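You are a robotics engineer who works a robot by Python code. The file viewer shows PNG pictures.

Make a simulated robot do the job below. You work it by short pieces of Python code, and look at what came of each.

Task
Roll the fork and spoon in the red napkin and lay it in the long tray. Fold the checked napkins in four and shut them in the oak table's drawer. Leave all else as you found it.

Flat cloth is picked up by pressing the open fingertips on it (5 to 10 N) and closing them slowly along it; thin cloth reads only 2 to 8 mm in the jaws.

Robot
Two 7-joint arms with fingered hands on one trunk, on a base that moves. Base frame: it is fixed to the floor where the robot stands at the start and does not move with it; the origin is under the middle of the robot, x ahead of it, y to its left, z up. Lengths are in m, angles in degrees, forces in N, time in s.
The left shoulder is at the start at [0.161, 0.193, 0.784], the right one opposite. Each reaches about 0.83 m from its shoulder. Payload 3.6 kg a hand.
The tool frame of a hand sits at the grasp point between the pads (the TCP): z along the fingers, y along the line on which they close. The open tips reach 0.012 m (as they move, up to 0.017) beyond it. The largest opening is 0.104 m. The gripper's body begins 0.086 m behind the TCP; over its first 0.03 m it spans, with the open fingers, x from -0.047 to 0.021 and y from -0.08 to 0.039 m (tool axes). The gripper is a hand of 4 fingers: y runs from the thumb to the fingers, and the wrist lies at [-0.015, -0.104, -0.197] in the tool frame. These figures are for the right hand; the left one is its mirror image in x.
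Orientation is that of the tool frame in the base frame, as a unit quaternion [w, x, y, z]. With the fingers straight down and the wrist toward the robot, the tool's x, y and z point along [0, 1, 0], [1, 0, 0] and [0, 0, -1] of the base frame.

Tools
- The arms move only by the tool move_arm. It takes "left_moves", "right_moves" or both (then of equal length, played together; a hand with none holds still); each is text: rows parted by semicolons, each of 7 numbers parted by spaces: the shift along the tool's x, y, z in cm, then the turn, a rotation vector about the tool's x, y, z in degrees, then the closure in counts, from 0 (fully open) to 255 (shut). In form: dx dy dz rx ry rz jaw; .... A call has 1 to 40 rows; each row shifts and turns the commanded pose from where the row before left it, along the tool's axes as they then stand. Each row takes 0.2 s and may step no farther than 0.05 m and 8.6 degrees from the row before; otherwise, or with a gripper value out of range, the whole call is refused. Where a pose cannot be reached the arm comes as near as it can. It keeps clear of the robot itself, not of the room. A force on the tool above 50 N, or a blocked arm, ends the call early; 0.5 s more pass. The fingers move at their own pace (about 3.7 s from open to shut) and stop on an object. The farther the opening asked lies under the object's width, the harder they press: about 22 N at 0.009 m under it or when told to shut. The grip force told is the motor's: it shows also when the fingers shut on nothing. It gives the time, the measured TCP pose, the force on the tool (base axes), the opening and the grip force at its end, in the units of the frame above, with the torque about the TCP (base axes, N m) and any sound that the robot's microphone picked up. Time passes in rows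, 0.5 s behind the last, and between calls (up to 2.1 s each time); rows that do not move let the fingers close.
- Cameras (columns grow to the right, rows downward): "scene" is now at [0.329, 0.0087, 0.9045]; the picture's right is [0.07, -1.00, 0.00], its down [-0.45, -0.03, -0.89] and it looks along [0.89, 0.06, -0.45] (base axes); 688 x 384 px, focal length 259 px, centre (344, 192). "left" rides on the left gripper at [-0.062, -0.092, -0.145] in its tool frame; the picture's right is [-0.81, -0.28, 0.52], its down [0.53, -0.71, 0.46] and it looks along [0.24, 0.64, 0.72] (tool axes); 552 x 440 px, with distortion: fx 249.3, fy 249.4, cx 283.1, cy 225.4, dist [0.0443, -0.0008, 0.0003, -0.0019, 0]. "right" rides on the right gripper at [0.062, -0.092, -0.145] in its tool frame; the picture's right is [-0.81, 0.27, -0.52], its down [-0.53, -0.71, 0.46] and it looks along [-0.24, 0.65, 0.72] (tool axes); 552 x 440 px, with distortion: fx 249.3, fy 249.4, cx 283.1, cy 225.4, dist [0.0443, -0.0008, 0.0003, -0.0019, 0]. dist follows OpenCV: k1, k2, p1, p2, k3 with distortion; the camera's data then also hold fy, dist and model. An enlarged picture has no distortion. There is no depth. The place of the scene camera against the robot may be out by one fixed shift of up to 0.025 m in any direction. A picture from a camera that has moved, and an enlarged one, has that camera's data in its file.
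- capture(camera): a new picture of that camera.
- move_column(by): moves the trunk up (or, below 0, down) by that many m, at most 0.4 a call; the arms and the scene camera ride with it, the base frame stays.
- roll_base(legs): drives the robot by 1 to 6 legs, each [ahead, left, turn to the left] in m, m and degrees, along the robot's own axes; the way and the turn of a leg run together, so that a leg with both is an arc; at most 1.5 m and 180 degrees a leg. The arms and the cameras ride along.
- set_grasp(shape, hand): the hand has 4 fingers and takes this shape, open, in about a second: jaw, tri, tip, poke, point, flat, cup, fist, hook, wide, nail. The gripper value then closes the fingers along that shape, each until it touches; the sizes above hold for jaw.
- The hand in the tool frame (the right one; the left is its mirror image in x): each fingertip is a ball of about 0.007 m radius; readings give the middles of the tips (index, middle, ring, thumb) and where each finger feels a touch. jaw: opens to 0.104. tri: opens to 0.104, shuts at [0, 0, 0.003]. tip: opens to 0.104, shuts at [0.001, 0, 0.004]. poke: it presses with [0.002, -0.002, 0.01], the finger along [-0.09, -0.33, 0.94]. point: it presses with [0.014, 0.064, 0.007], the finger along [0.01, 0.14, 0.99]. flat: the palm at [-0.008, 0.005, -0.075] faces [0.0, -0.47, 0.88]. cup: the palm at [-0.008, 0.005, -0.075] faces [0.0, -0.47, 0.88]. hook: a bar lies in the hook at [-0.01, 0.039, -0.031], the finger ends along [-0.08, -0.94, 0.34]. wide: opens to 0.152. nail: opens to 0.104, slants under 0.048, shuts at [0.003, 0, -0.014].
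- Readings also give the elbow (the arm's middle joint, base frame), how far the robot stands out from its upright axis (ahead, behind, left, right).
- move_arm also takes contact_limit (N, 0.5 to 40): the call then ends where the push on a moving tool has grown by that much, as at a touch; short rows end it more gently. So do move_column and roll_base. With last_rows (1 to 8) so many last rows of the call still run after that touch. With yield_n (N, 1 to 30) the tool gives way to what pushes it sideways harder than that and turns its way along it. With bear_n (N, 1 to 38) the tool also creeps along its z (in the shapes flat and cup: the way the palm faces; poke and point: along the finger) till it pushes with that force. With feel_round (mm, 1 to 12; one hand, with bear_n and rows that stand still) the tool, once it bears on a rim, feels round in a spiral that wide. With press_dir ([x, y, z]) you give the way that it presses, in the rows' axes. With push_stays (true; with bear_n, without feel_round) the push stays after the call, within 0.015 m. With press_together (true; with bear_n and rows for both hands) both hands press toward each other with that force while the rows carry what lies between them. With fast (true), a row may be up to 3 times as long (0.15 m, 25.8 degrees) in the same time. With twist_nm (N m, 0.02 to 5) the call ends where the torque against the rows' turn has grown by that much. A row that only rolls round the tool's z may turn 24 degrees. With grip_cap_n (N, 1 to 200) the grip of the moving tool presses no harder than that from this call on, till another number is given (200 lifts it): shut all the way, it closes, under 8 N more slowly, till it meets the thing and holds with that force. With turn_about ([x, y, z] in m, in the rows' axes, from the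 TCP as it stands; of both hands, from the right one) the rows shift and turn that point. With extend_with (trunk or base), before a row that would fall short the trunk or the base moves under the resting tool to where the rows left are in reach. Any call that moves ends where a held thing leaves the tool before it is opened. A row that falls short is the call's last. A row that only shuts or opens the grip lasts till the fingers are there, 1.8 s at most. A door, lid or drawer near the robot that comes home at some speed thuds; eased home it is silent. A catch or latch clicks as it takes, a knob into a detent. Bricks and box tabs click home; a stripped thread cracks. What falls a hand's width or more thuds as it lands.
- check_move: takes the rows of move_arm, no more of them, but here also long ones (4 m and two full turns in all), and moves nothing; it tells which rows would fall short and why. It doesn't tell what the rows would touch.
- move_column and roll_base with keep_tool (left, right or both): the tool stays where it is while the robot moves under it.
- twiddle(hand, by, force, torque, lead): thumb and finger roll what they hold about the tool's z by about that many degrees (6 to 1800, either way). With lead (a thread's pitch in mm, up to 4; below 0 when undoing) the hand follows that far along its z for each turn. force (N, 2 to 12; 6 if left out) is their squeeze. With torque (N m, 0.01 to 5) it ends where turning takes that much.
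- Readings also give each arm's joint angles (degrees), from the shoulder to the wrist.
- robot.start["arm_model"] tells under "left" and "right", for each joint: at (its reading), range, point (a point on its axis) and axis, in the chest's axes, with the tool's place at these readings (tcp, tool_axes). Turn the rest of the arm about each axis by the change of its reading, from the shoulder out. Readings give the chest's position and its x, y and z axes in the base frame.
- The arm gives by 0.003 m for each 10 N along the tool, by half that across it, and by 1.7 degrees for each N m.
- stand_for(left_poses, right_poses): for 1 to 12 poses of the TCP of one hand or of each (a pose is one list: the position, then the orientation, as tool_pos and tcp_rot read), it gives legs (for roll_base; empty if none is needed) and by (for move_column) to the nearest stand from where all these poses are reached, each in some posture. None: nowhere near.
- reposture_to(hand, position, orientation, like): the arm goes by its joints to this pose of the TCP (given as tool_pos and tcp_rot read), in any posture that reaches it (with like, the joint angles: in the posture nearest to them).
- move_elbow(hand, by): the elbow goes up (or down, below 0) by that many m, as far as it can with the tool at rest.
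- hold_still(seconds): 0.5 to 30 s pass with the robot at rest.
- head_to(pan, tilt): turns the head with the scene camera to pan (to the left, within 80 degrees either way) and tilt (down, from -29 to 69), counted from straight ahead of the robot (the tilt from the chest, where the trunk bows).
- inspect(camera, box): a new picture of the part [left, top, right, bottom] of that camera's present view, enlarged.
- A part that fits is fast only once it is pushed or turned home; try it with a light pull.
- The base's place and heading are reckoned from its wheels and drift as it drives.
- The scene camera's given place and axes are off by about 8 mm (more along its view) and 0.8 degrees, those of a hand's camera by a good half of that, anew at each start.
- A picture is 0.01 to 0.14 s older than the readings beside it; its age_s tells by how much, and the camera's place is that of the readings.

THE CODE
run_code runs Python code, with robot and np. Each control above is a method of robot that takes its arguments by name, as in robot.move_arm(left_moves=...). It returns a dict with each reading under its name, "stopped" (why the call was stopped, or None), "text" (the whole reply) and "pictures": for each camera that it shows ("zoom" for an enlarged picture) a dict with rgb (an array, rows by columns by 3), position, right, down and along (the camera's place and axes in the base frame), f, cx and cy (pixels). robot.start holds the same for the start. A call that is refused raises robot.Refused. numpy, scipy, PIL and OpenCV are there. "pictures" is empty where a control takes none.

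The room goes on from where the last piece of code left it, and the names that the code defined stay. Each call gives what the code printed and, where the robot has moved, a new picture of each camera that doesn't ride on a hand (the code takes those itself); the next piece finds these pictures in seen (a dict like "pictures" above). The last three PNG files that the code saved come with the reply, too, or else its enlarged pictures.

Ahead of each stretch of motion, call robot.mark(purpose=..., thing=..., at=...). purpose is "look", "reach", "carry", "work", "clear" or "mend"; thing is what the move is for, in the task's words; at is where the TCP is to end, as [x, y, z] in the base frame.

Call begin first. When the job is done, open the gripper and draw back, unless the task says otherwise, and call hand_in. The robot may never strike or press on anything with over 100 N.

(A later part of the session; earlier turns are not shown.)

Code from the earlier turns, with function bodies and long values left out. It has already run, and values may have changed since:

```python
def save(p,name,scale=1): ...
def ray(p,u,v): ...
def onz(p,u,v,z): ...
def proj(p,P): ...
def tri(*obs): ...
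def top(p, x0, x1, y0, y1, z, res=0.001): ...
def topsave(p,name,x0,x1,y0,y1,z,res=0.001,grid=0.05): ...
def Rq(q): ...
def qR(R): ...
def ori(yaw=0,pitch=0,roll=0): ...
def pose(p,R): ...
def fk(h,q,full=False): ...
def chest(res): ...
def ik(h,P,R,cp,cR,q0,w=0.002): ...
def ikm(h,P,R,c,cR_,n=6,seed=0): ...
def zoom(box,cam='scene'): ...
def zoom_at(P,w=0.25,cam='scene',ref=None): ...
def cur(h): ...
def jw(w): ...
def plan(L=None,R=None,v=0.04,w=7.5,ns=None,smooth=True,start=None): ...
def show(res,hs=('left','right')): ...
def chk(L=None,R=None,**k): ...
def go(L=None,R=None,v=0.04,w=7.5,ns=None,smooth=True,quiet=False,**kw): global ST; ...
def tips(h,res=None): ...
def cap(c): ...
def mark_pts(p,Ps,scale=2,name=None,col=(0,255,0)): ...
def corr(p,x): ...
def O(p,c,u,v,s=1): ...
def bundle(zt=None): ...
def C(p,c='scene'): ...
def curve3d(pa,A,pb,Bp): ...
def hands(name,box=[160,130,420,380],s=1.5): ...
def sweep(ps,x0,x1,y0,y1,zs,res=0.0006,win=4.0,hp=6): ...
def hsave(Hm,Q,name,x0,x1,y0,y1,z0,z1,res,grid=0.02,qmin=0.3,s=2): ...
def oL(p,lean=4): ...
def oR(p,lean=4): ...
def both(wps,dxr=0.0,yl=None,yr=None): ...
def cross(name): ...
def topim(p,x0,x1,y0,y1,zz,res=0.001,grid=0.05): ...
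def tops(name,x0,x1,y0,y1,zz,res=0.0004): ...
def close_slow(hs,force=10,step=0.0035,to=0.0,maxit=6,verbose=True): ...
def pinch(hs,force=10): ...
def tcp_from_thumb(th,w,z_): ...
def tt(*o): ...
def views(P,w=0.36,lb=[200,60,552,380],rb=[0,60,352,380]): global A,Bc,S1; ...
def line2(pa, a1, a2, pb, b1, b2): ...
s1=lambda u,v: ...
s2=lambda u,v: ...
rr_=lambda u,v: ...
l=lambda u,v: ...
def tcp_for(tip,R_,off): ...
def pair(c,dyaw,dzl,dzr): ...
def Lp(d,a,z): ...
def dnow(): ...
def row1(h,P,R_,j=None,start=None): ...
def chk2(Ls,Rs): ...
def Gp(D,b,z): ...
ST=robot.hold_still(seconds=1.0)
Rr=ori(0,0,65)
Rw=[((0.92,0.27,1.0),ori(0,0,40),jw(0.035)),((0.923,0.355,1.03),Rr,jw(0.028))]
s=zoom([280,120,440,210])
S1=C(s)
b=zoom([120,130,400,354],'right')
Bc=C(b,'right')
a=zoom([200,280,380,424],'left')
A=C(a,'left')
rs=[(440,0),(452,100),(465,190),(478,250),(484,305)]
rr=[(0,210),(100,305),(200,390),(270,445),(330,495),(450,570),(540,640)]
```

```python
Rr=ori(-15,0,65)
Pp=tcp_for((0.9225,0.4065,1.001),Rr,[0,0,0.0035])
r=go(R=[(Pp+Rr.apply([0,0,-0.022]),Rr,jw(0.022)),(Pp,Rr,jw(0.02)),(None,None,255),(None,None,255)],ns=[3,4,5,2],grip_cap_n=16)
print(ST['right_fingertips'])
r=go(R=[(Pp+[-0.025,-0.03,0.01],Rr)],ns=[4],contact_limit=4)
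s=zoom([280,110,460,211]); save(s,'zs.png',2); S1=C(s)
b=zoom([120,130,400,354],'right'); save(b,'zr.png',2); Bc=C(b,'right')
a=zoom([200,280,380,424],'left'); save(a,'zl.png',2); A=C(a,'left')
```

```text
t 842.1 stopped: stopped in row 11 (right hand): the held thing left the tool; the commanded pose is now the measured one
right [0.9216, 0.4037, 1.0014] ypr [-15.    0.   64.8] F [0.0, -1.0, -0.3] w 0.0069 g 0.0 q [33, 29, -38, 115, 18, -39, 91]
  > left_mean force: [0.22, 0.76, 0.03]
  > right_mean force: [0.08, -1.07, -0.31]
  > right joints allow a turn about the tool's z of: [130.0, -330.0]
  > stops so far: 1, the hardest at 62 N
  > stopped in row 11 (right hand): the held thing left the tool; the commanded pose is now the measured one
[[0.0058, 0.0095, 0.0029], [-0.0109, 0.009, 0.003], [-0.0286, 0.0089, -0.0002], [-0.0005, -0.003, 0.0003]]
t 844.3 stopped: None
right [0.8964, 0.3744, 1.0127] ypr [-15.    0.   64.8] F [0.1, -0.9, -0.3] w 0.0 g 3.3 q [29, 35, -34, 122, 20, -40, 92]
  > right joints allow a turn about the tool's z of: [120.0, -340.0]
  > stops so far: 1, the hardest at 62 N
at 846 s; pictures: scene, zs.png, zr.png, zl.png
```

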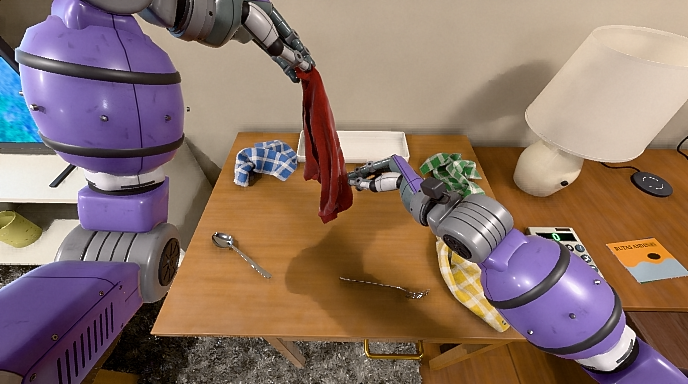

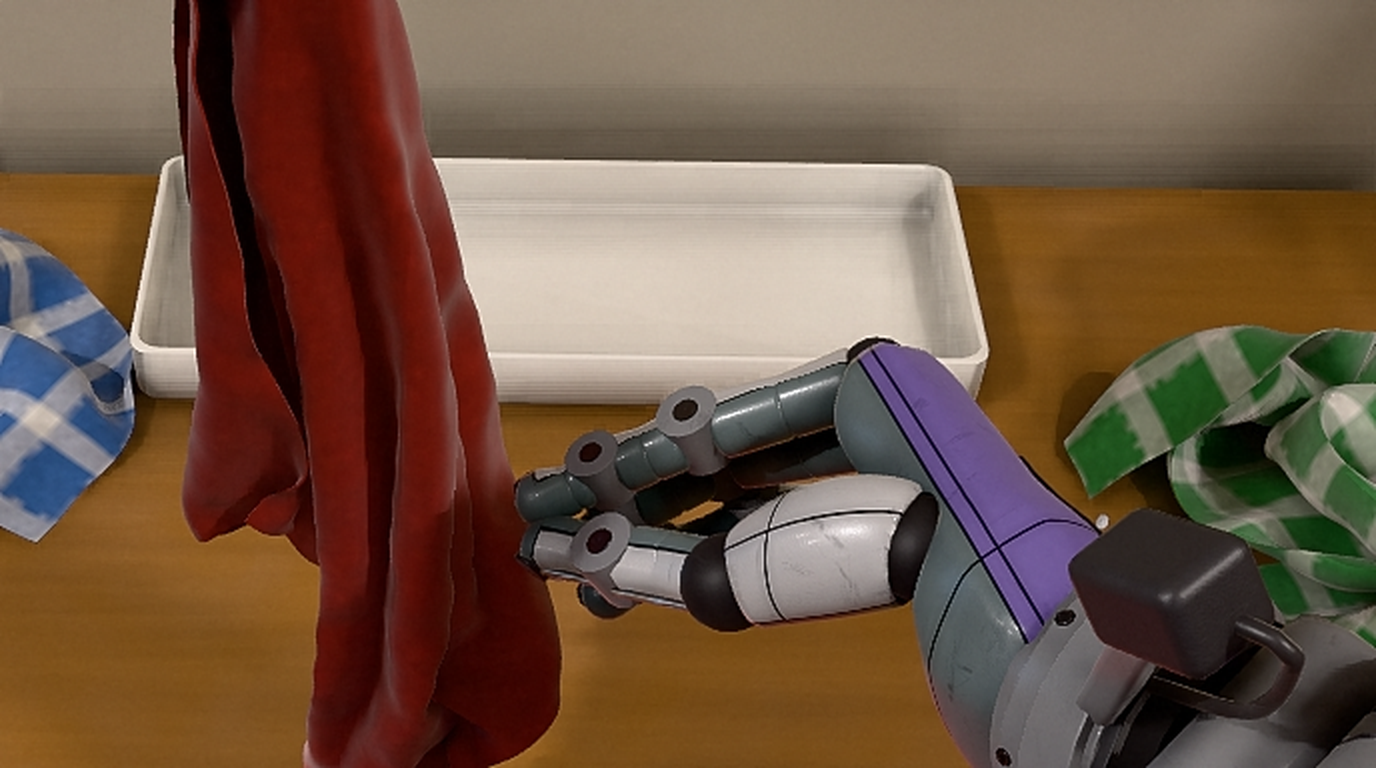

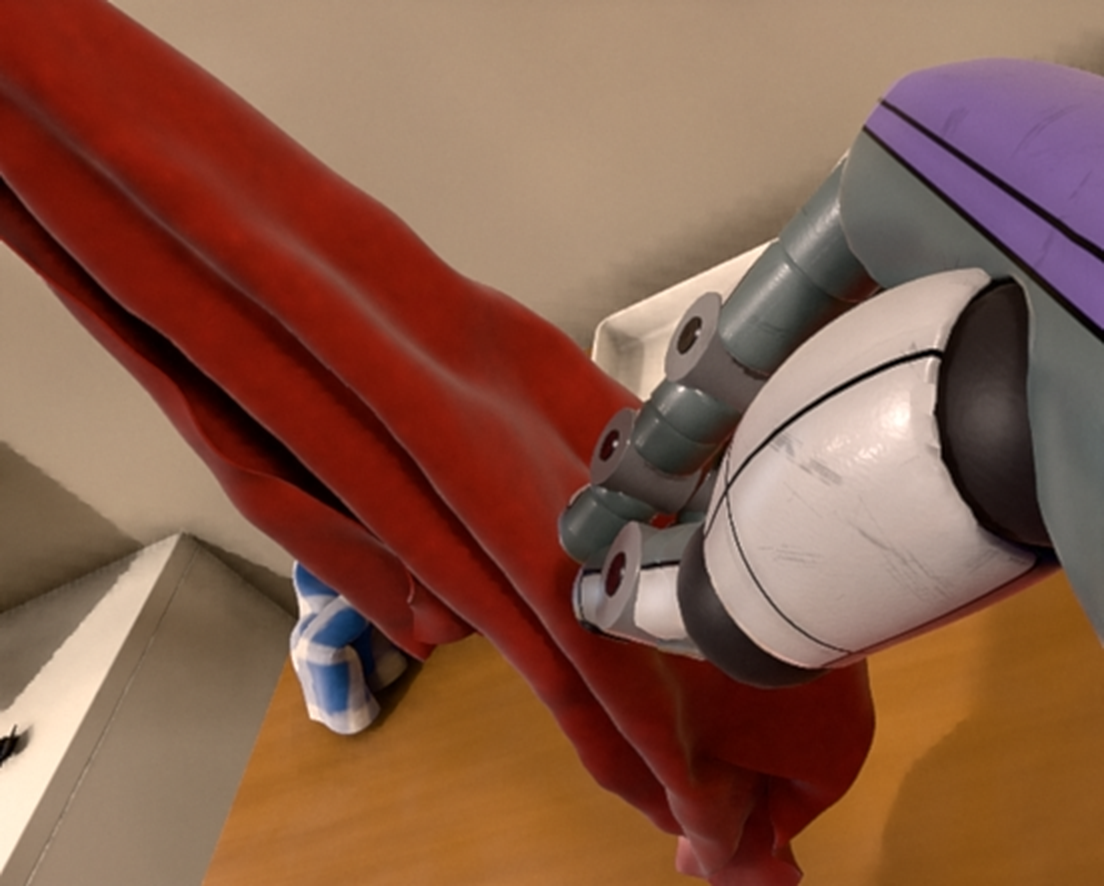

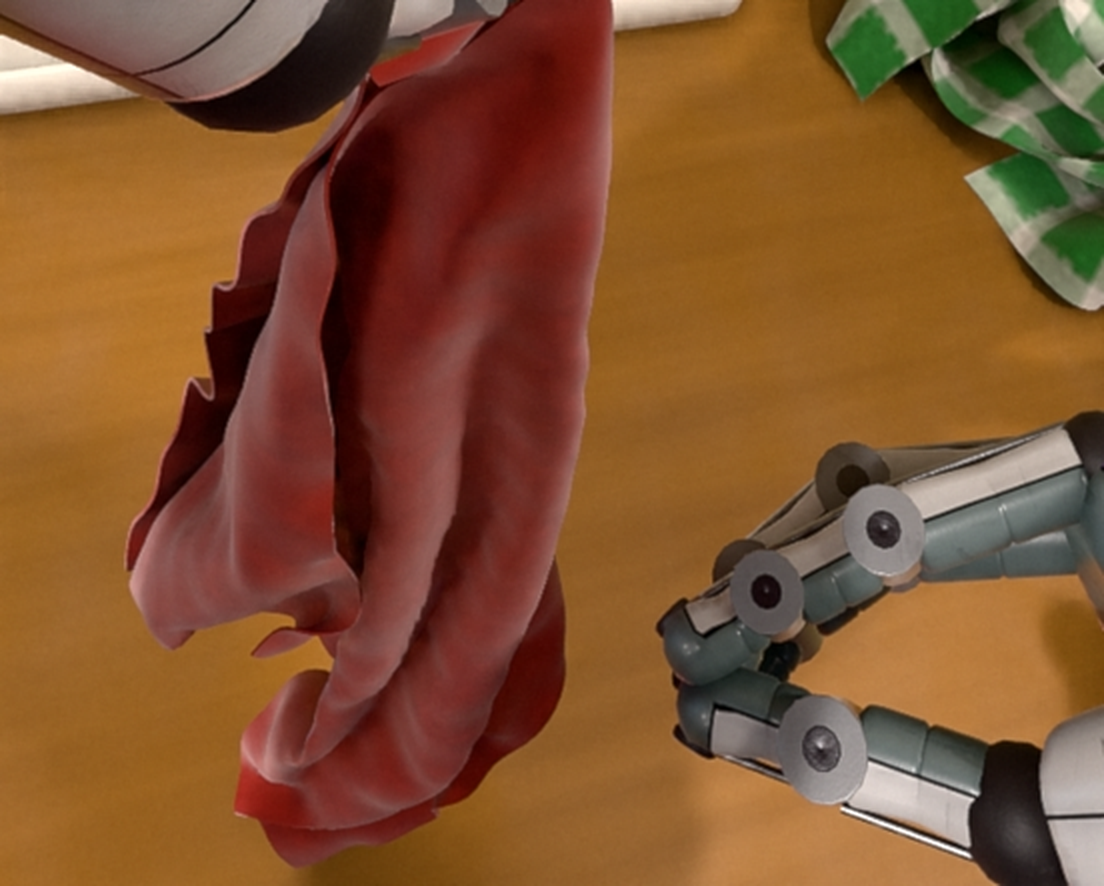

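```python
s=zoom([285,140,375,215]); save(s,'zs.png',2); S1=C(s)
a=zoom([210,330,310,420],'left'); save(a,'zl.png',2); A=C(a,'left')
b=zoom([150,210,280,320],'right'); save(b,'zr.png',2); Bc=C(b,'right')
```

```text
at 849 s; pictures: zs.png, zl.png, zr.png
```

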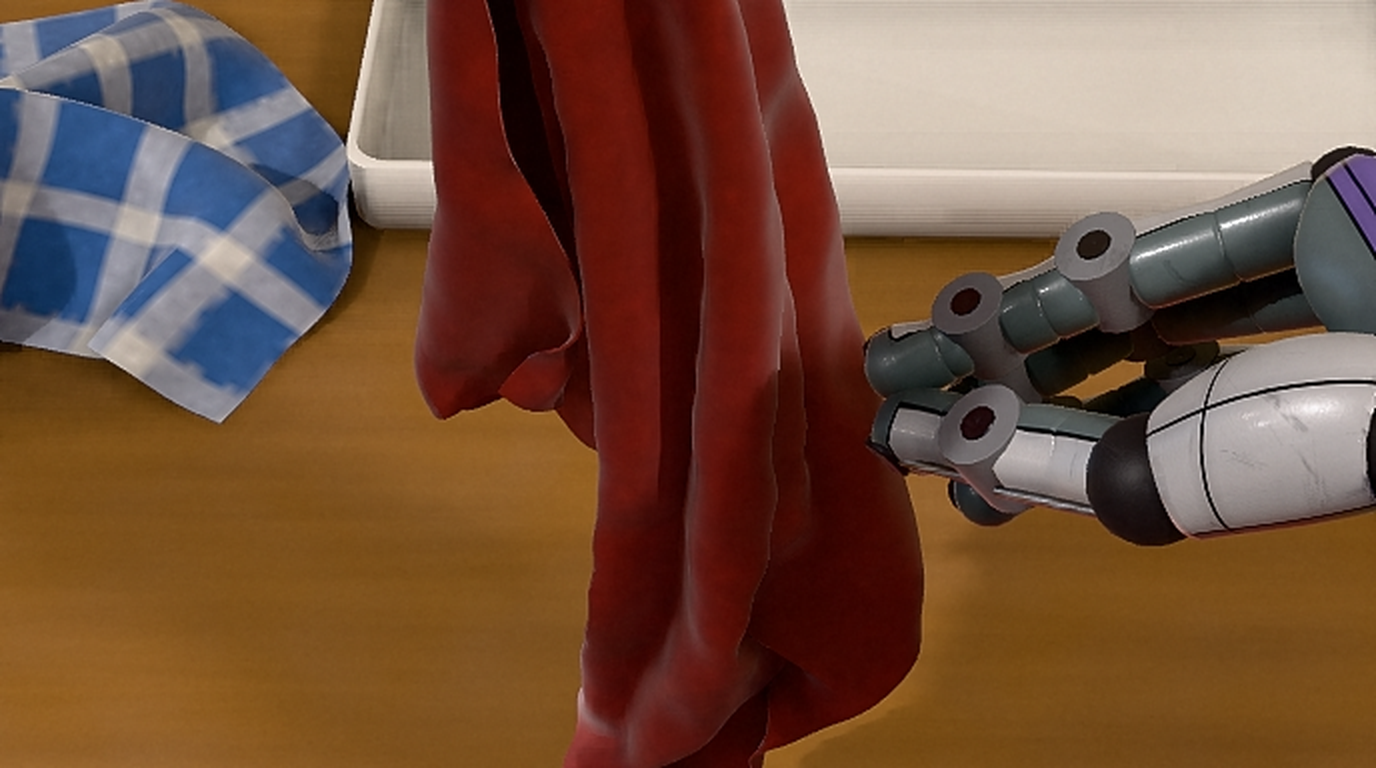

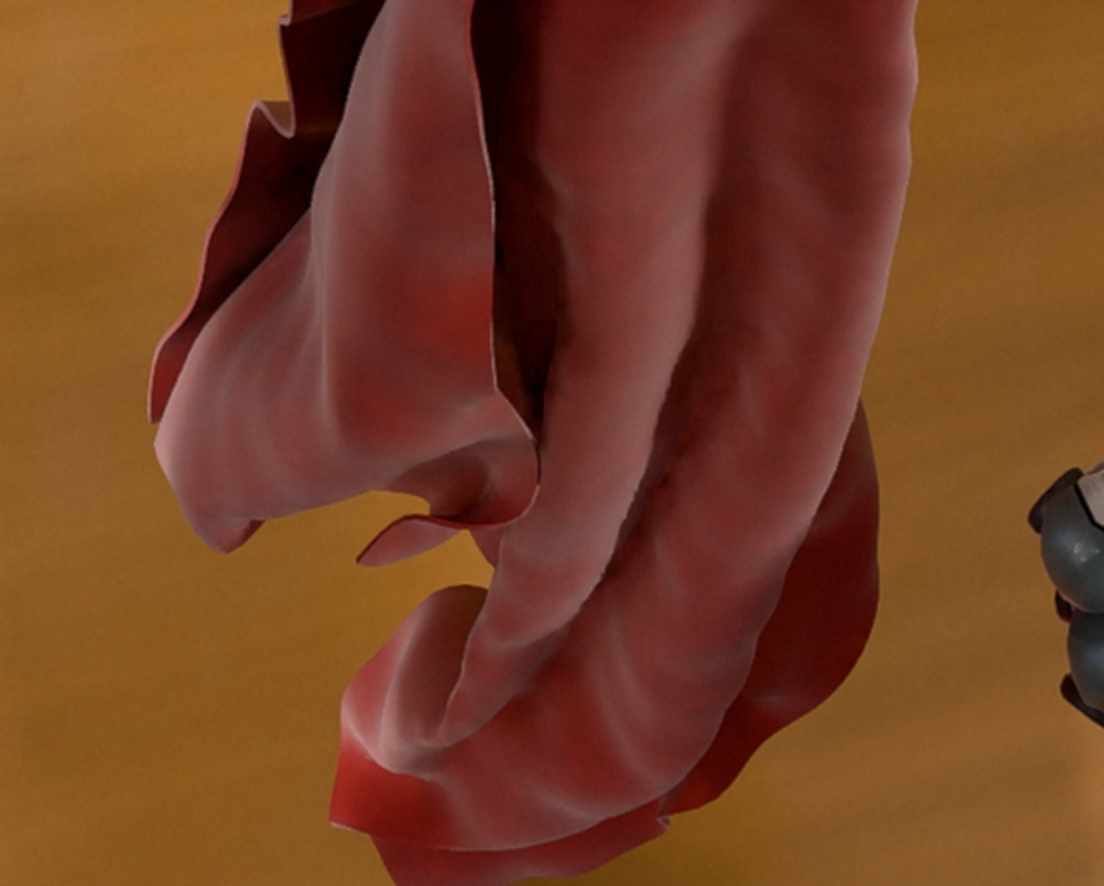

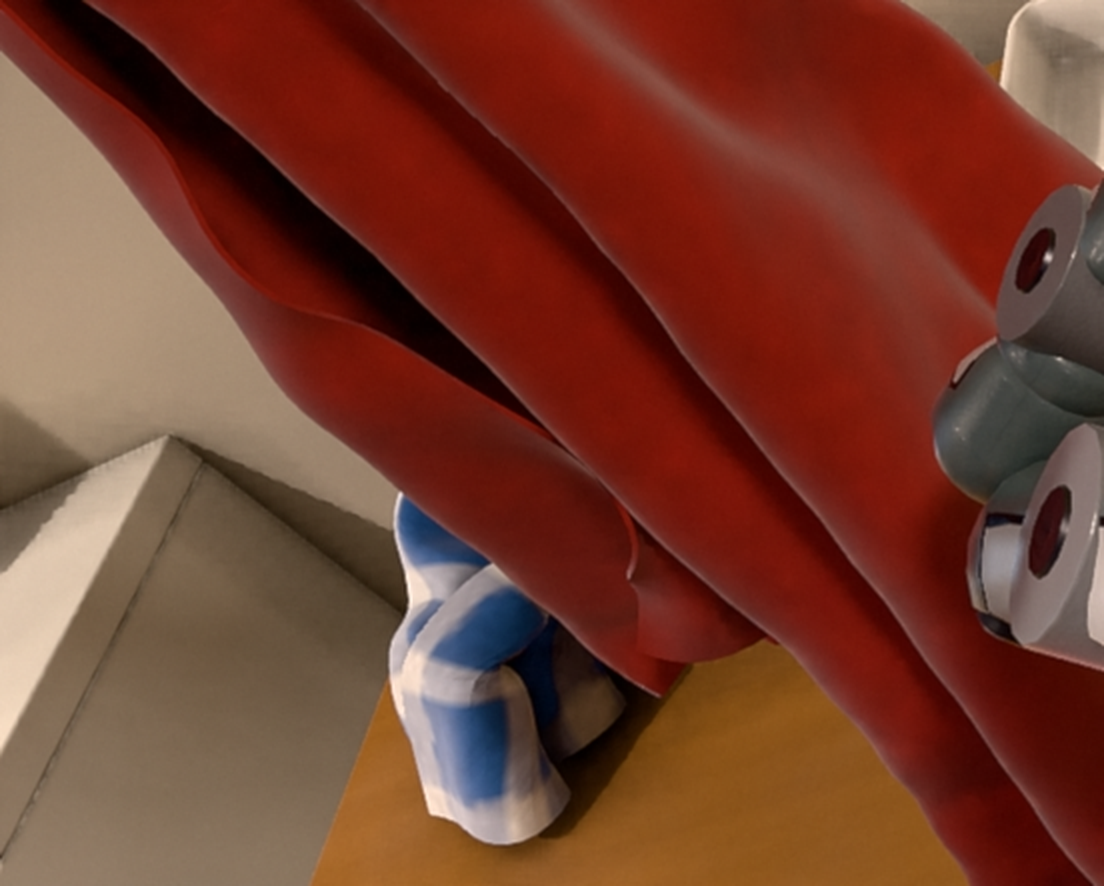

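```python
print('tip',tt((S1,500/2,393/2),(A,358/2,561/2),(Bc,640/2,652/2)))
print('kink',tt((S1,540/2,353/2),(A,410/2,517/2),(Bc,628/2,578/2)))
print('bend',tt((S1,580/2,325/2),(A,538/2,480/2)))
print('hem',tt((S1,512/2,158/2),(A,493/2,200/2)))
print('foldlow',tt((S1,441/2,418/2),(A,228/2,551/2),(Bc,660/2,696/2)))
print('foldleft',tt((S1,415/2,355/2),(A,155/2,447/2)))
for P_ in [(0.97,0.45,1.2),(0.95,0.42,1.15)]:
  for yaw,pit,rol in [(90,0,-45),(120,0,-30),(120,0,0),(150,0,0),(120,-30,0),(150,-30,0),(150,-30,-20),(120,-30,-30)]:
    c=robot.check_move(**plan(L=[(P_,ori(yaw,pit,rol))])[0]); print(P_,yaw,pit,rol,c['text'].split('\n')[0][:150])
```

```text
tip ([0.9295, 0.4587, 0.9795], [0.0003, 0.0005, 0.0003])
kink ([0.9307, 0.4517, 0.9899], [0.0014, 0.0011, 0.0005])
bend ([0.9278, 0.4401, 1.0016], [0.0013, 0.0013])
hem ([0.949, 0.4485, 1.0288], [0.0059, 0.0059])
foldlow ([0.9383, 0.4728, 0.962], [0.0009, 0.0008, 0.0003])
foldleft ([0.9511, 0.4798, 0.9676], [0.0001, 0.0001])
(0.97, 0.45, 1.2) 90 0 -45 every row is in reach
(0.97, 0.45, 1.2) 120 0 -30 left hand would fall short: row 14, 15, 16, 17 (row 14: joint 6, 7 at its end (1 is at the shoulder); short by 0.001 m and 7.0 degrees; another postur
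(0.97, 0.45, 1.2) 120 0 0 left hand would fall short: row 17 (row 17: joint 3, 6 at its end (1 is at the shoulder); short by 0.002 m and 5.0 degrees; no clear posture reaches t
(0.97, 0.45, 1.2) 150 0 0 left hand would fall short: row 19, 20, 21 (row 19: joint 3, 6 at its end (1 is at the shoulder); short by 0.002 m and 5.0 degrees; no clear posture r
(0.97, 0.45, 1.2) 120 -30 0 every row is in reach
(0.97, 0.45, 1.2) 150 -30 0 left hand would fall short: row 18, 19 (row 18: joint 3, 7 at its end (1 is at the shoulder); short by 0.001 m and 6.0 degrees; another posture of the
(0.97, 0.45, 1.2) 150 -30 -20 left hand would fall short: row 13, 14, 15, 16, 17, 18, 19, 20 (row 13: joint 6, 7 at its end (1 is at the shoulder); short by 0.0 m and 7.0 degrees; 
(0.97, 0.45, 1.2) 120 -30 -30 left hand would fall short: row 13, 14, 15, 16 (row 13: joint 6, 7 at its end (1 is at the shoulder); short by 0.0 m and 7.0 degrees; another posture 
(0.95, 0.42, 1.15) 90 0 -45 left hand would fall short: row 13 (row 13: the arm would meet the robot's body; short by 0.003 m and 5.0 degrees; another posture of the arm reaches 
(0.95, 0.42, 1.15) 120 0 -30 left hand would fall short: row 13, 14, 15, 16, 17 (row 13: joint 6, 7 at its end (1 is at the shoulder); short by 0.003 m and 7.0 degrees; another po
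(0.95, 0.42, 1.15) 120 0 0 every row is in reach
(0.95, 0.42, 1.15) 150 0 0 left hand would fall short: row 20, 21 (row 20: joint 3, 6 at its end (1 is at the shoulder); short by 0.002 m and 5.0 degrees; no clear posture reach
(0.95, 0.42, 1.15) 120 -30 0 every row is in reach
(0.95, 0.42, 1.15) 150 -30 0 left hand would fall short: row 16, 17, 18, 19 (row 16: joint 3, 7 at its end (1 is at the shoulder); short by 0.002 m and 3.0 degrees; another postur
(0.95, 0.42, 1.15) 150 -30 -20 left hand would fall short: row 12, 13, 14, 15, 16, 17, 18, 19, 20 (row 12: joint 6, 7 at its end (1 is at the shoulder); short by 0.002 m and 3.0 deg
(0.95, 0.42, 1.15) 120 -30 -30 left hand would fall short: row 12, 13, 14, 15, 16 (row 12: joint 6, 7 at its end (1 is at the shoulder); short by 0.003 m and 6.0 degrees; another po
at 852 s; pictures: scene
```

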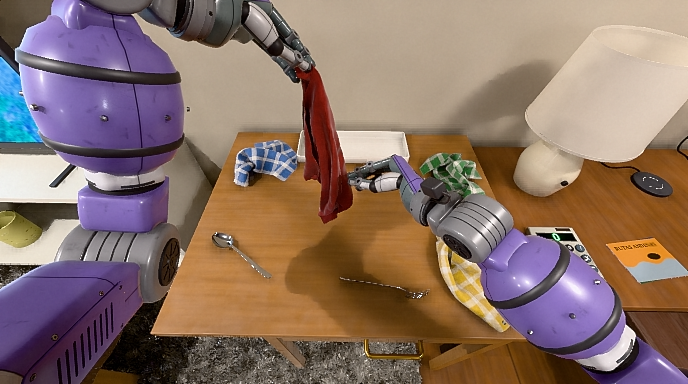

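```python
h2=lambda L_:[(u/2,v/2) for u,v in L_]
hs=[(487,0),(497,40),(500,100),(512,158),(545,215),(572,270),(582,310)]
hl=[(470,0),(480,120),(493,200),(493,330),(497,390),(538,450),(538,490)]
hr=[(0,10),(80,75),(150,130),(180,180),(215,245),(275,300),(360,325),(450,370),(550,435),(620,500),(635,550)]
print('hem s/r'); [print(P.round(4),e) for P,e in curve3d(S1,h2(hs),Bc,h2(hr))]
print('hem r/l'); [print(P.round(4),e) for P,e in curve3d(Bc,h2(hr),A,h2(hl))]
fs=[(525,0),(555,80),(568,160),(578,260),(590,400)]
fr=[(120,20),(200,110),(330,225),(460,345),(560,445),(640,525),(760,630)]
print('fold s/r'); [print(P.round(4),e) for P,e in curve3d(S1,h2(fs),Bc,h2(fr))]
print(Bc['position'],A['position'])
```

```text
hem s/r
[0.9347 0.4527 1.0749] [0.0, 0.0]
[0.9344 0.4518 1.0661] [0.0, 0.0]
[0.9297 0.4517 1.0565] [0.0001, 0.0001]
[0.928  0.4506 1.0441] [0.0, 0.0]
[0.931  0.4462 1.0271] [0.0001, 0.0001]
[0.9293 0.442  1.0144] [0.0001, 0.0001]
[0.9276 0.4406 1.0053] [0.0001, 0.0001]
hem r/l
[0.9352 0.4535 1.0832] [0.0, 0.0]
[0.9346 0.4524 1.0741] [0.0, 0.0]
[0.9342 0.4515 1.0658] [0.0, 0.0]
[0.9316 0.4513 1.0607] [0.0, 0.0]
[0.9278 0.4511 1.0544] [0.0, 0.0]
[0.9255 0.4491 1.0471] [0.0, 0.0]
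[0.9296 0.4482 1.0378] [0.0, 0.0]
[0.9305 0.4455 1.0274] [0.0, 0.0]
[0.9286 0.4412 1.0155] [0.0, 0.0]
[0.9269 0.4398 1.0048] [0.0, 0.0]
[0.9259 0.4402 1.0001] [0.0021, 0.0021]
fold s/r
[0.9369 0.4464 1.0731] [0.0001, 0.0001]
[0.9306 0.4417 1.0604] [0.0001, 0.0001]
[0.9293 0.4406 1.0425] [0.0001, 0.0001]
[0.928  0.4405 1.0182] [0.0, 0.0]
[0.9269 0.4407 0.9803] [0.0001, 0.0001]
[0.784  0.2978 1.1232] [0.8527 0.5041 1.3447]
at 852 s; pictures: none, as the robot has not moved
```

```python
for yaw,pit,rol in [(-40,0,65),(-50,0,65),(-50,0,80),(-60,0,70),(-40,0,80)]:
    Rr=ori(yaw,pit,rol); P_=np.array([0.938,0.458,1.03])
    c=robot.check_move(**plan(R=[(P_+Rr.apply([0,0,-0.05]),Rr),(P_,Rr)])[0]); print(yaw,pit,rol,c['text'].split('\n')[0][:200])
```

```text
-40 0 65 every row is in reach
-50 0 65 every row is in reach
-50 0 80 every row is in reach
-60 0 70 every row is in reach
-40 0 80 every row is in reach
at 854 s; pictures: scene
```

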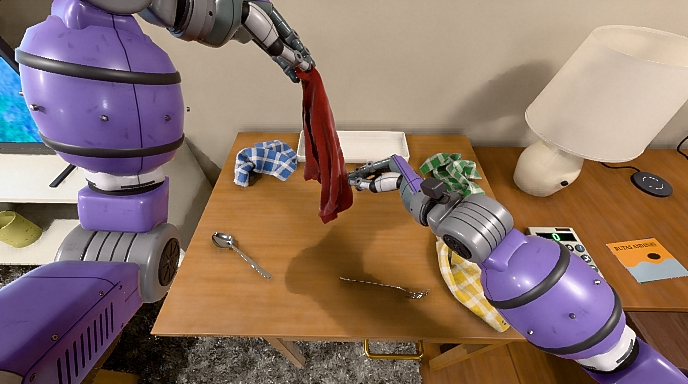

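```python
Rr=ori(-55,0,75)
ap=np.array([np.cos(np.radians(35)),np.sin(np.radians(35)),0]); lat=np.array([ap[1],-ap[0],0])
slit=np.array([0.930,0.4445,1.066])
def tcpf(fc): return fc-0.019*lat-Rr.apply([0,0,0.0035])
robot.mark(purpose='reach',thing='red napkin',at=[0.932,0.469,1.0])
r=go(R=[((0.885,0.40,1.045),ori(-35,0,70),jw(0.02)),(tcpf(slit-0.028*ap),Rr,jw(0.024)),(tcpf(slit+0.014*ap),Rr,jw(0.024))],ns=[3,4,7])
s=zoom([270,100,400,190]); save(s,'zs.png',2); S1=C(s)
a=zoom([190,300,340,420],'left'); save(a,'zl.png',2); A=C(a,'left')
b=zoom([150,170,330,320],'right'); save(b,'zr.png',2); Bc=C(b,'right')
```

```text
t 857.6 stopped: None
right [0.9283, 0.4656, 1.0671] ypr [-54.7  -0.1  75.5] F [-0.1, -1.1, -0.4] w 0.0246 g 0.1 q [31, -2, -50, 112, -50, -71, 131]
  > right joints allow a turn about the tool's z of: [30.0, -300.0]
  > stops so far: 1, the hardest at 62 N
at 859 s; pictures: scene, zs.png, zl.png, zr.png
```

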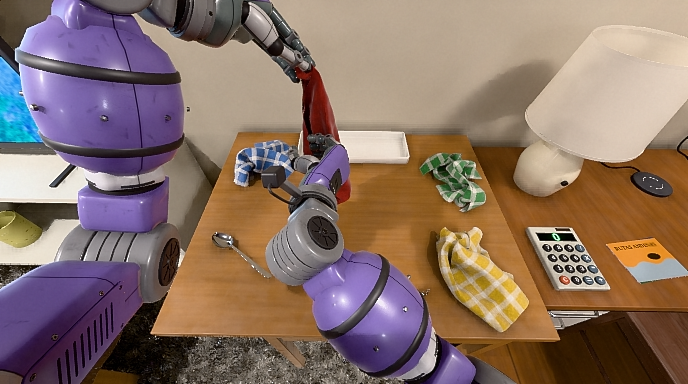

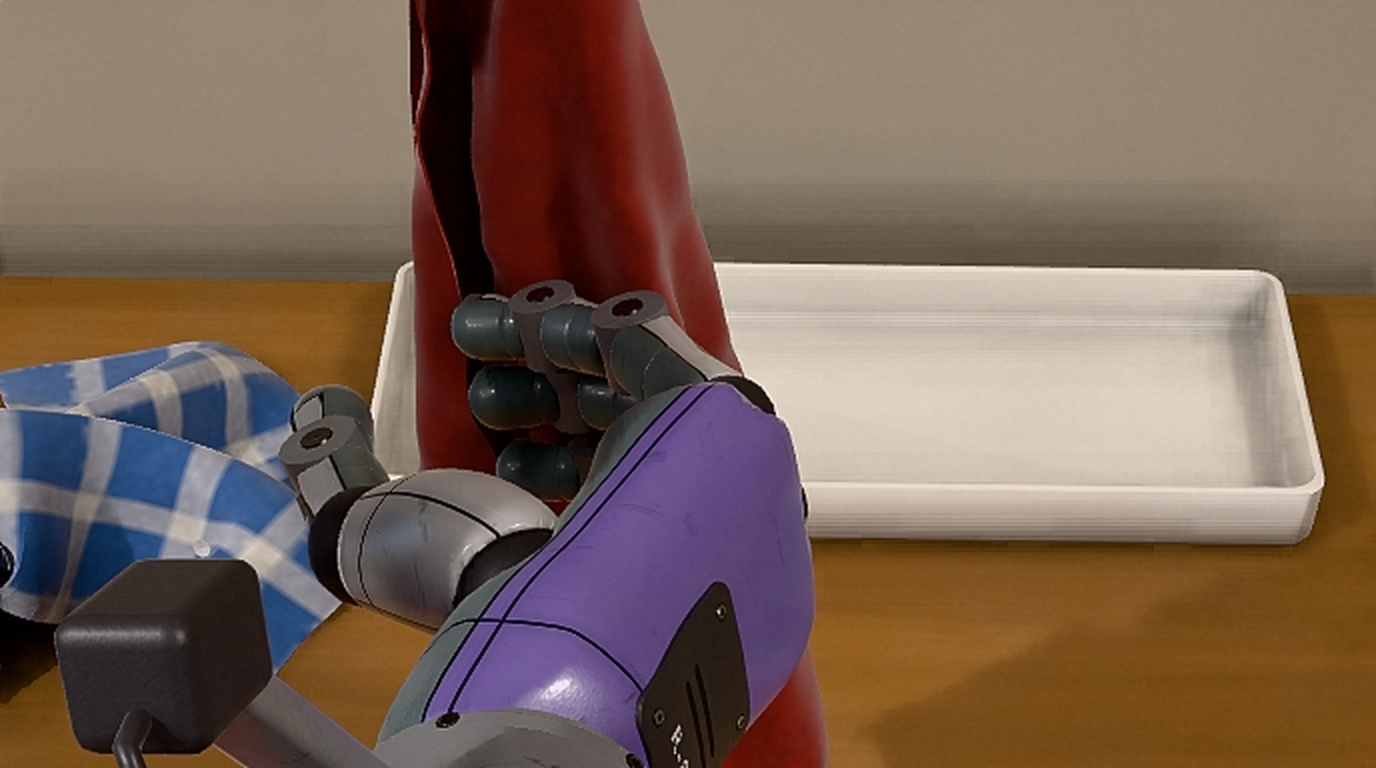

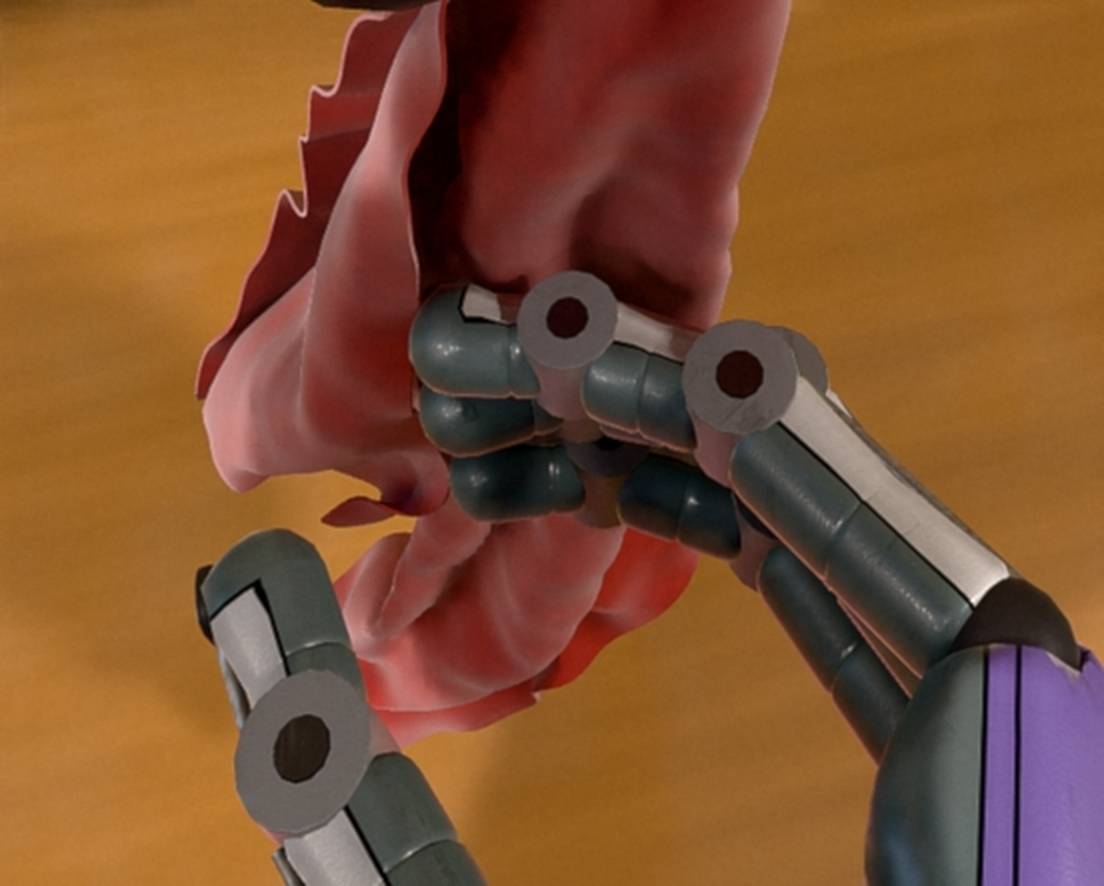

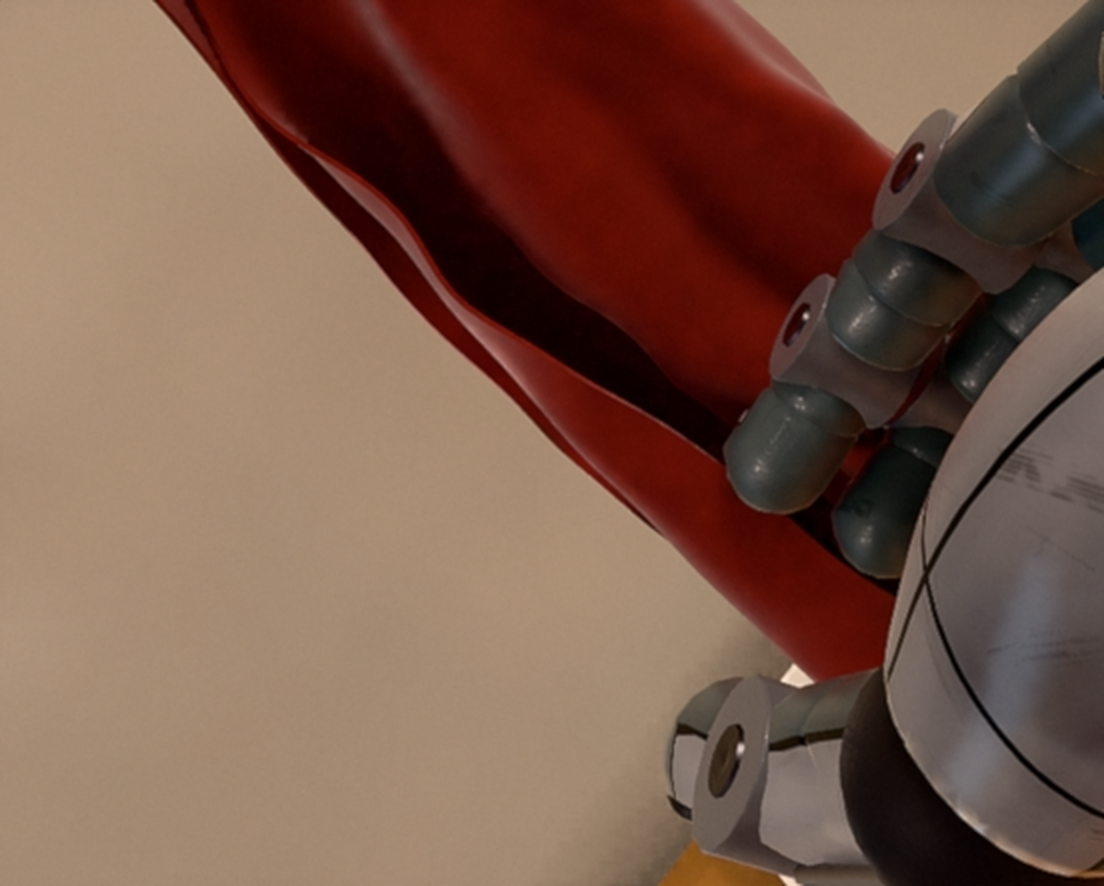

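```python
hs=[(430,60),(418,130),(430,190),(450,255),(458,290),(470,370),(468,405),(497,450)]
hl=[(443,20),(440,85),(408,165),(412,230),(418,290),(415,400),(450,470)]
hr=[(215,55),(265,120),(340,165),(410,230),(440,290),(500,330),(600,390),(725,465),(800,520),(895,592)]
print('hem s/r'); [print(P.round(4),e) for P,e in curve3d(S1,h2(hs),Bc,h2(hr))]
print('hem r/l'); [print(P.round(4),e) for P,e in curve3d(Bc,h2(hr),A,h2(hl))]
print(tips('right'))
```

```text
hem s/r
[0.957  0.4589 1.1269] [0.0, 0.0]
[0.9526 0.4624 1.1139] [0.0, 0.0]
[0.9491 0.461  1.1022] [0.0001, 0.0001]
[0.9495 0.4586 1.0857] [0.0, 0.0]
[0.947  0.4576 1.0787] [0.0001, 0.0001]
[0.9421 0.4563 1.0611] [0.0, 0.0]
[0.9346 0.4565 1.0578] [0.0001, 0.0001]
[0.9389 0.4538 1.0445] [0.0033, 0.0033]
hem r/l
[0.9525 0.4601 1.1505] [0.0018, 0.0018]
[0.9566 0.4601 1.1422] [0.0, 0.0]
[0.9601 0.4584 1.1323] [0.0, 0.0]
[0.9559 0.4592 1.1219] [0.0, 0.0]
[0.9515 0.4625 1.1156] [0.0, 0.0]
[0.9498 0.4617 1.1074] [0.0, 0.0]
[0.9513 0.4596 1.0923] [0.0, 0.0]
[0.9515 0.4567 1.0722] [0.0, 0.0]
[0.949  0.456  1.0597] [0.0, 0.0]
[0.9467 0.4551 1.0424] [0.0002, 0.0002]
[[0.944  0.4526 1.0721]
 [0.9398 0.4502 1.0555]
 [0.9337 0.4449 1.0396]
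 [0.9193 0.4818 1.0666]]
at 859 s; pictures: none, as the robot has not moved
```

```python
robot.mark(purpose='reach',thing='red napkin',at=[0.965,0.33,0.94])
r=go(R=[((0.885,0.425,1.06),ori(-48,0,72),jw(0.03)),((0.90,0.34,1.0),ori(-20,0,65),jw(0.06)),((0.96,0.315,0.95),ori(0,0,60),jw(0.075))],ns=[3,4,4])
s=zoom([280,130,420,230]); save(s,'zs.png',2); S1=C(s)
a=zoom([200,300,350,420],'left'); save(a,'zl.png',2); A=C(a,'left')
b=zoom([80,110,380,350],'right'); save(b,'zr.png',2); Bc=C(b,'right')
```

```text
t 862.3 stopped: None
right [0.9587, 0.3147, 0.9494] ypr [-0.3 -0.2 59.9] F [0.0, -0.9, -0.5] w 0.0766 g 0.0 q [82, 51, -99, 92, 46, 4, 96]
  > right joints allow a turn about the tool's z of: [140.0, -80.0]
  > stops so far: 1, the hardest at 62 N
at 864 s; pictures: scene, zs.png, zl.png, zr.png
```

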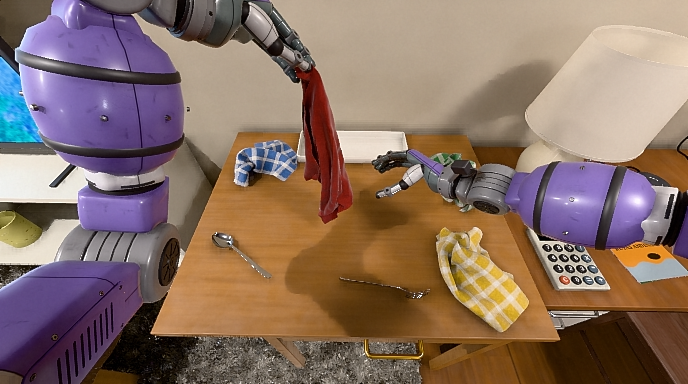

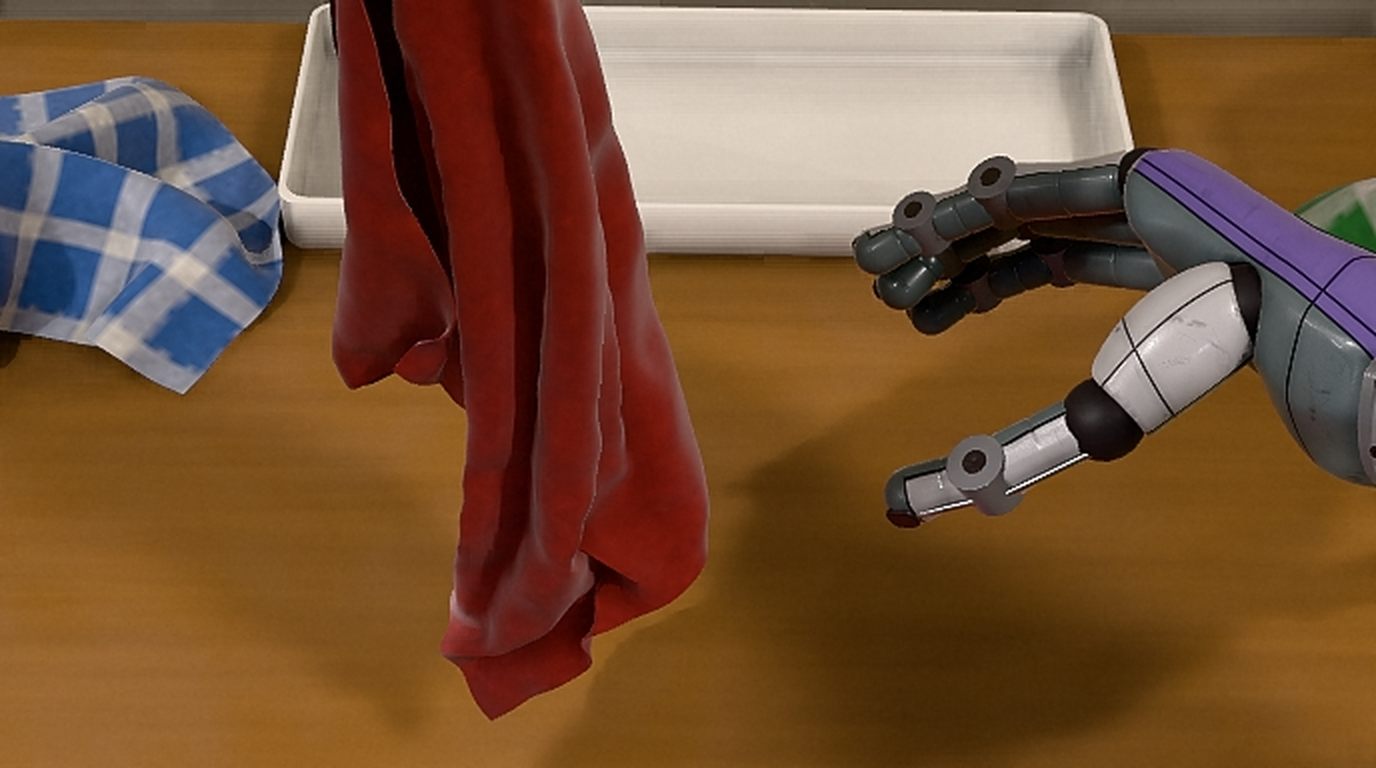

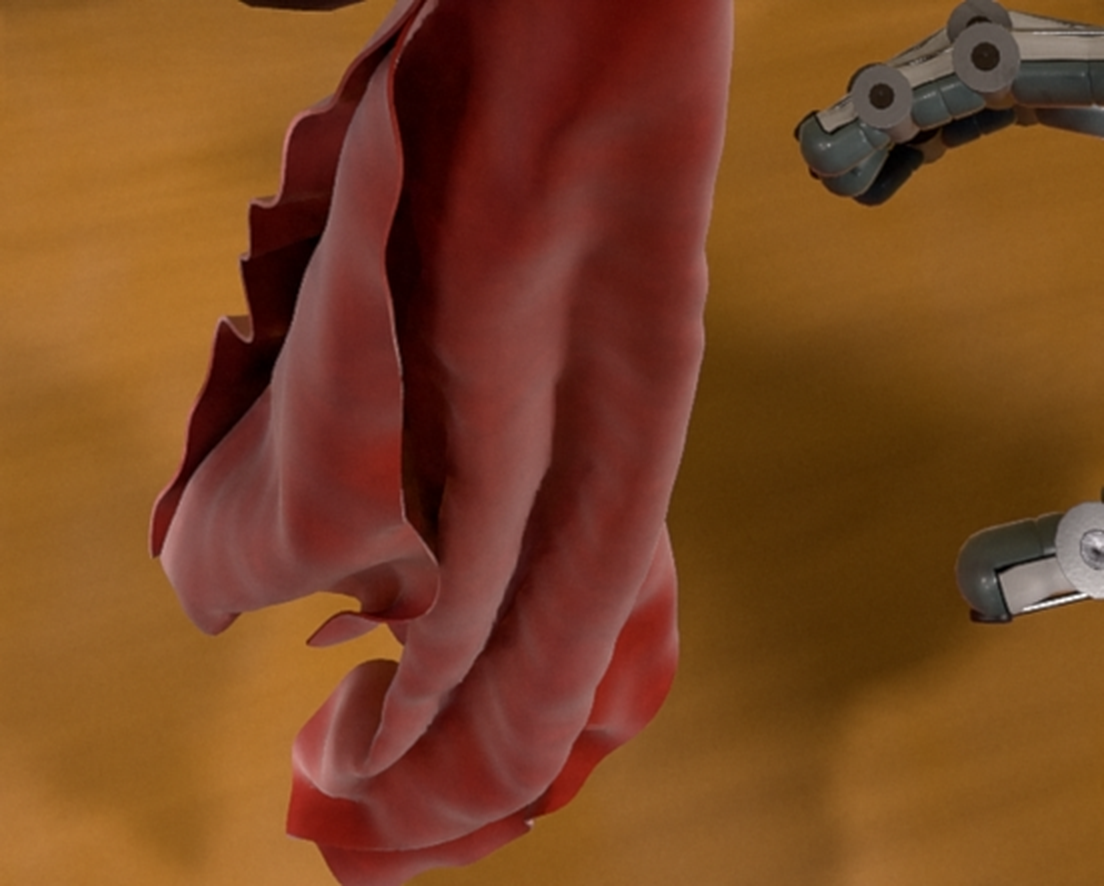

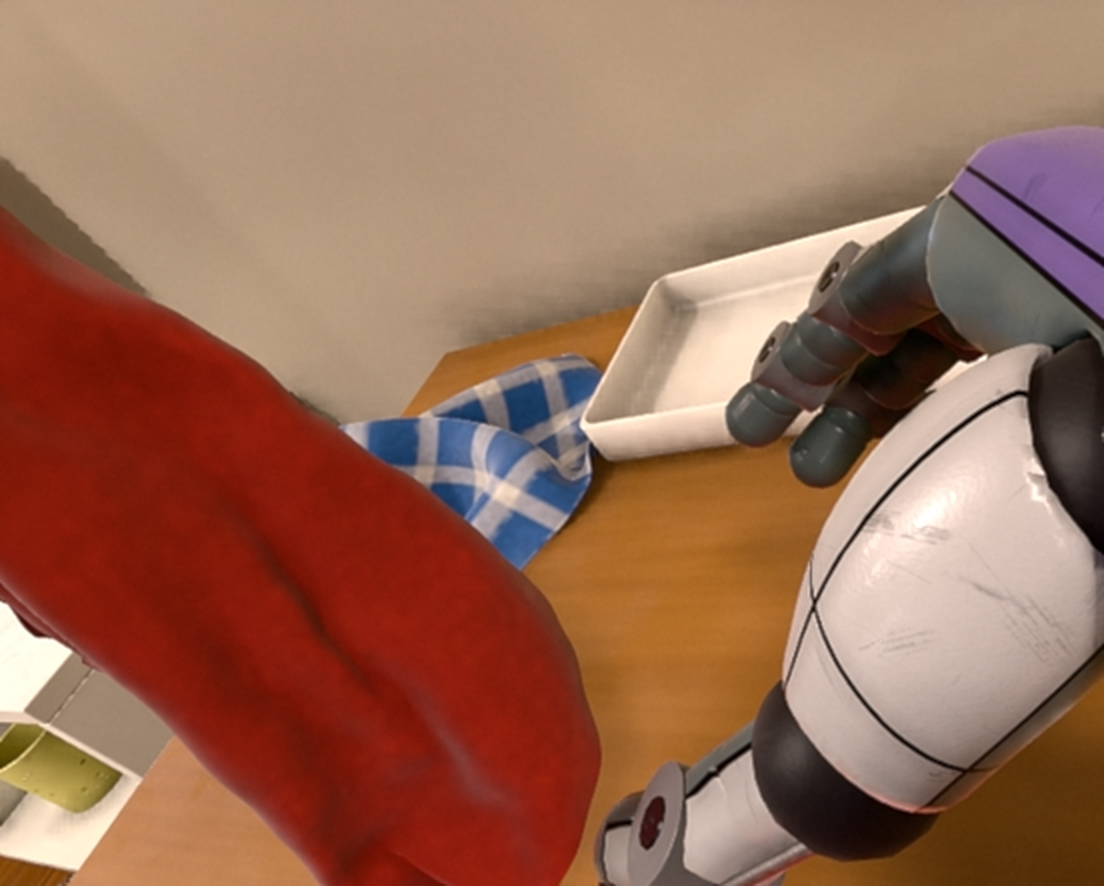

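```python
print(tt((S1,706/2,565/2),(A,678/2,660/2),(Bc,600/2,765/2)))
print(tt((S1,583/2,552/2),(Bc,388/2,850/2)))
b=zoom([130,220,380,420],'right'); save(b,'zr.png',2); Bc2=C(b,'right')
sil_s=[(648,270),(680,380),(703,470),(708,540),(700,575),(670,605),(600,635)]
sil_r=[(160,305),(260,370),(345,432),(430,490),(520,568),(570,640),(600,765),(590,840),(560,885)]
[print(P.round(4),e) for P,e in curve3d(S1,h2(sil_s),Bc,h2(sil_r))]
sil_l=[(665,520),(675,580),(678,660),(655,715),(600,760),(560,800)]
[print('l',P.round(4),e) for P,e in curve3d(A,h2(sil_l),Bc,h2(sil_r))]
```

```text
([0.9324, 0.3715, 0.8998], [0.0061, 0.0086, 0.0141])
([0.9167, 0.4094, 0.9178], [0.0006, 0.0006])
[0.9786 0.3907 0.9694] [0.0, 0.0]
[0.9722 0.3809 0.9296] [0.0, 0.0]
[0.9536 0.3738 0.9093] [0.0002, 0.0002]
[0.9357 0.3723 0.8982] [0.0, 0.0]
[0.9234 0.3749 0.897 ] [0.0, 0.0]
[0.9226 0.3844 0.8857] [0.0018, 0.0018]
[0.9295 0.4061 0.861 ] [0.0024, 0.0024]
l [0.948  0.3693 0.9099] [0.0001, 0.0001]
l [0.9376 0.3688 0.9036] [0.0001, 0.0001]
l [0.9237 0.3717 0.9   ] [0.0, 0.0]
l [0.9188 0.3777 0.8949] [0.0027, 0.0027]
l [0.9189 0.3879 0.8835] [0.006, 0.006]
l [0.9183 0.3956 0.8751] [0.009, 0.009]
at 866 s; pictures: zr.png
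```

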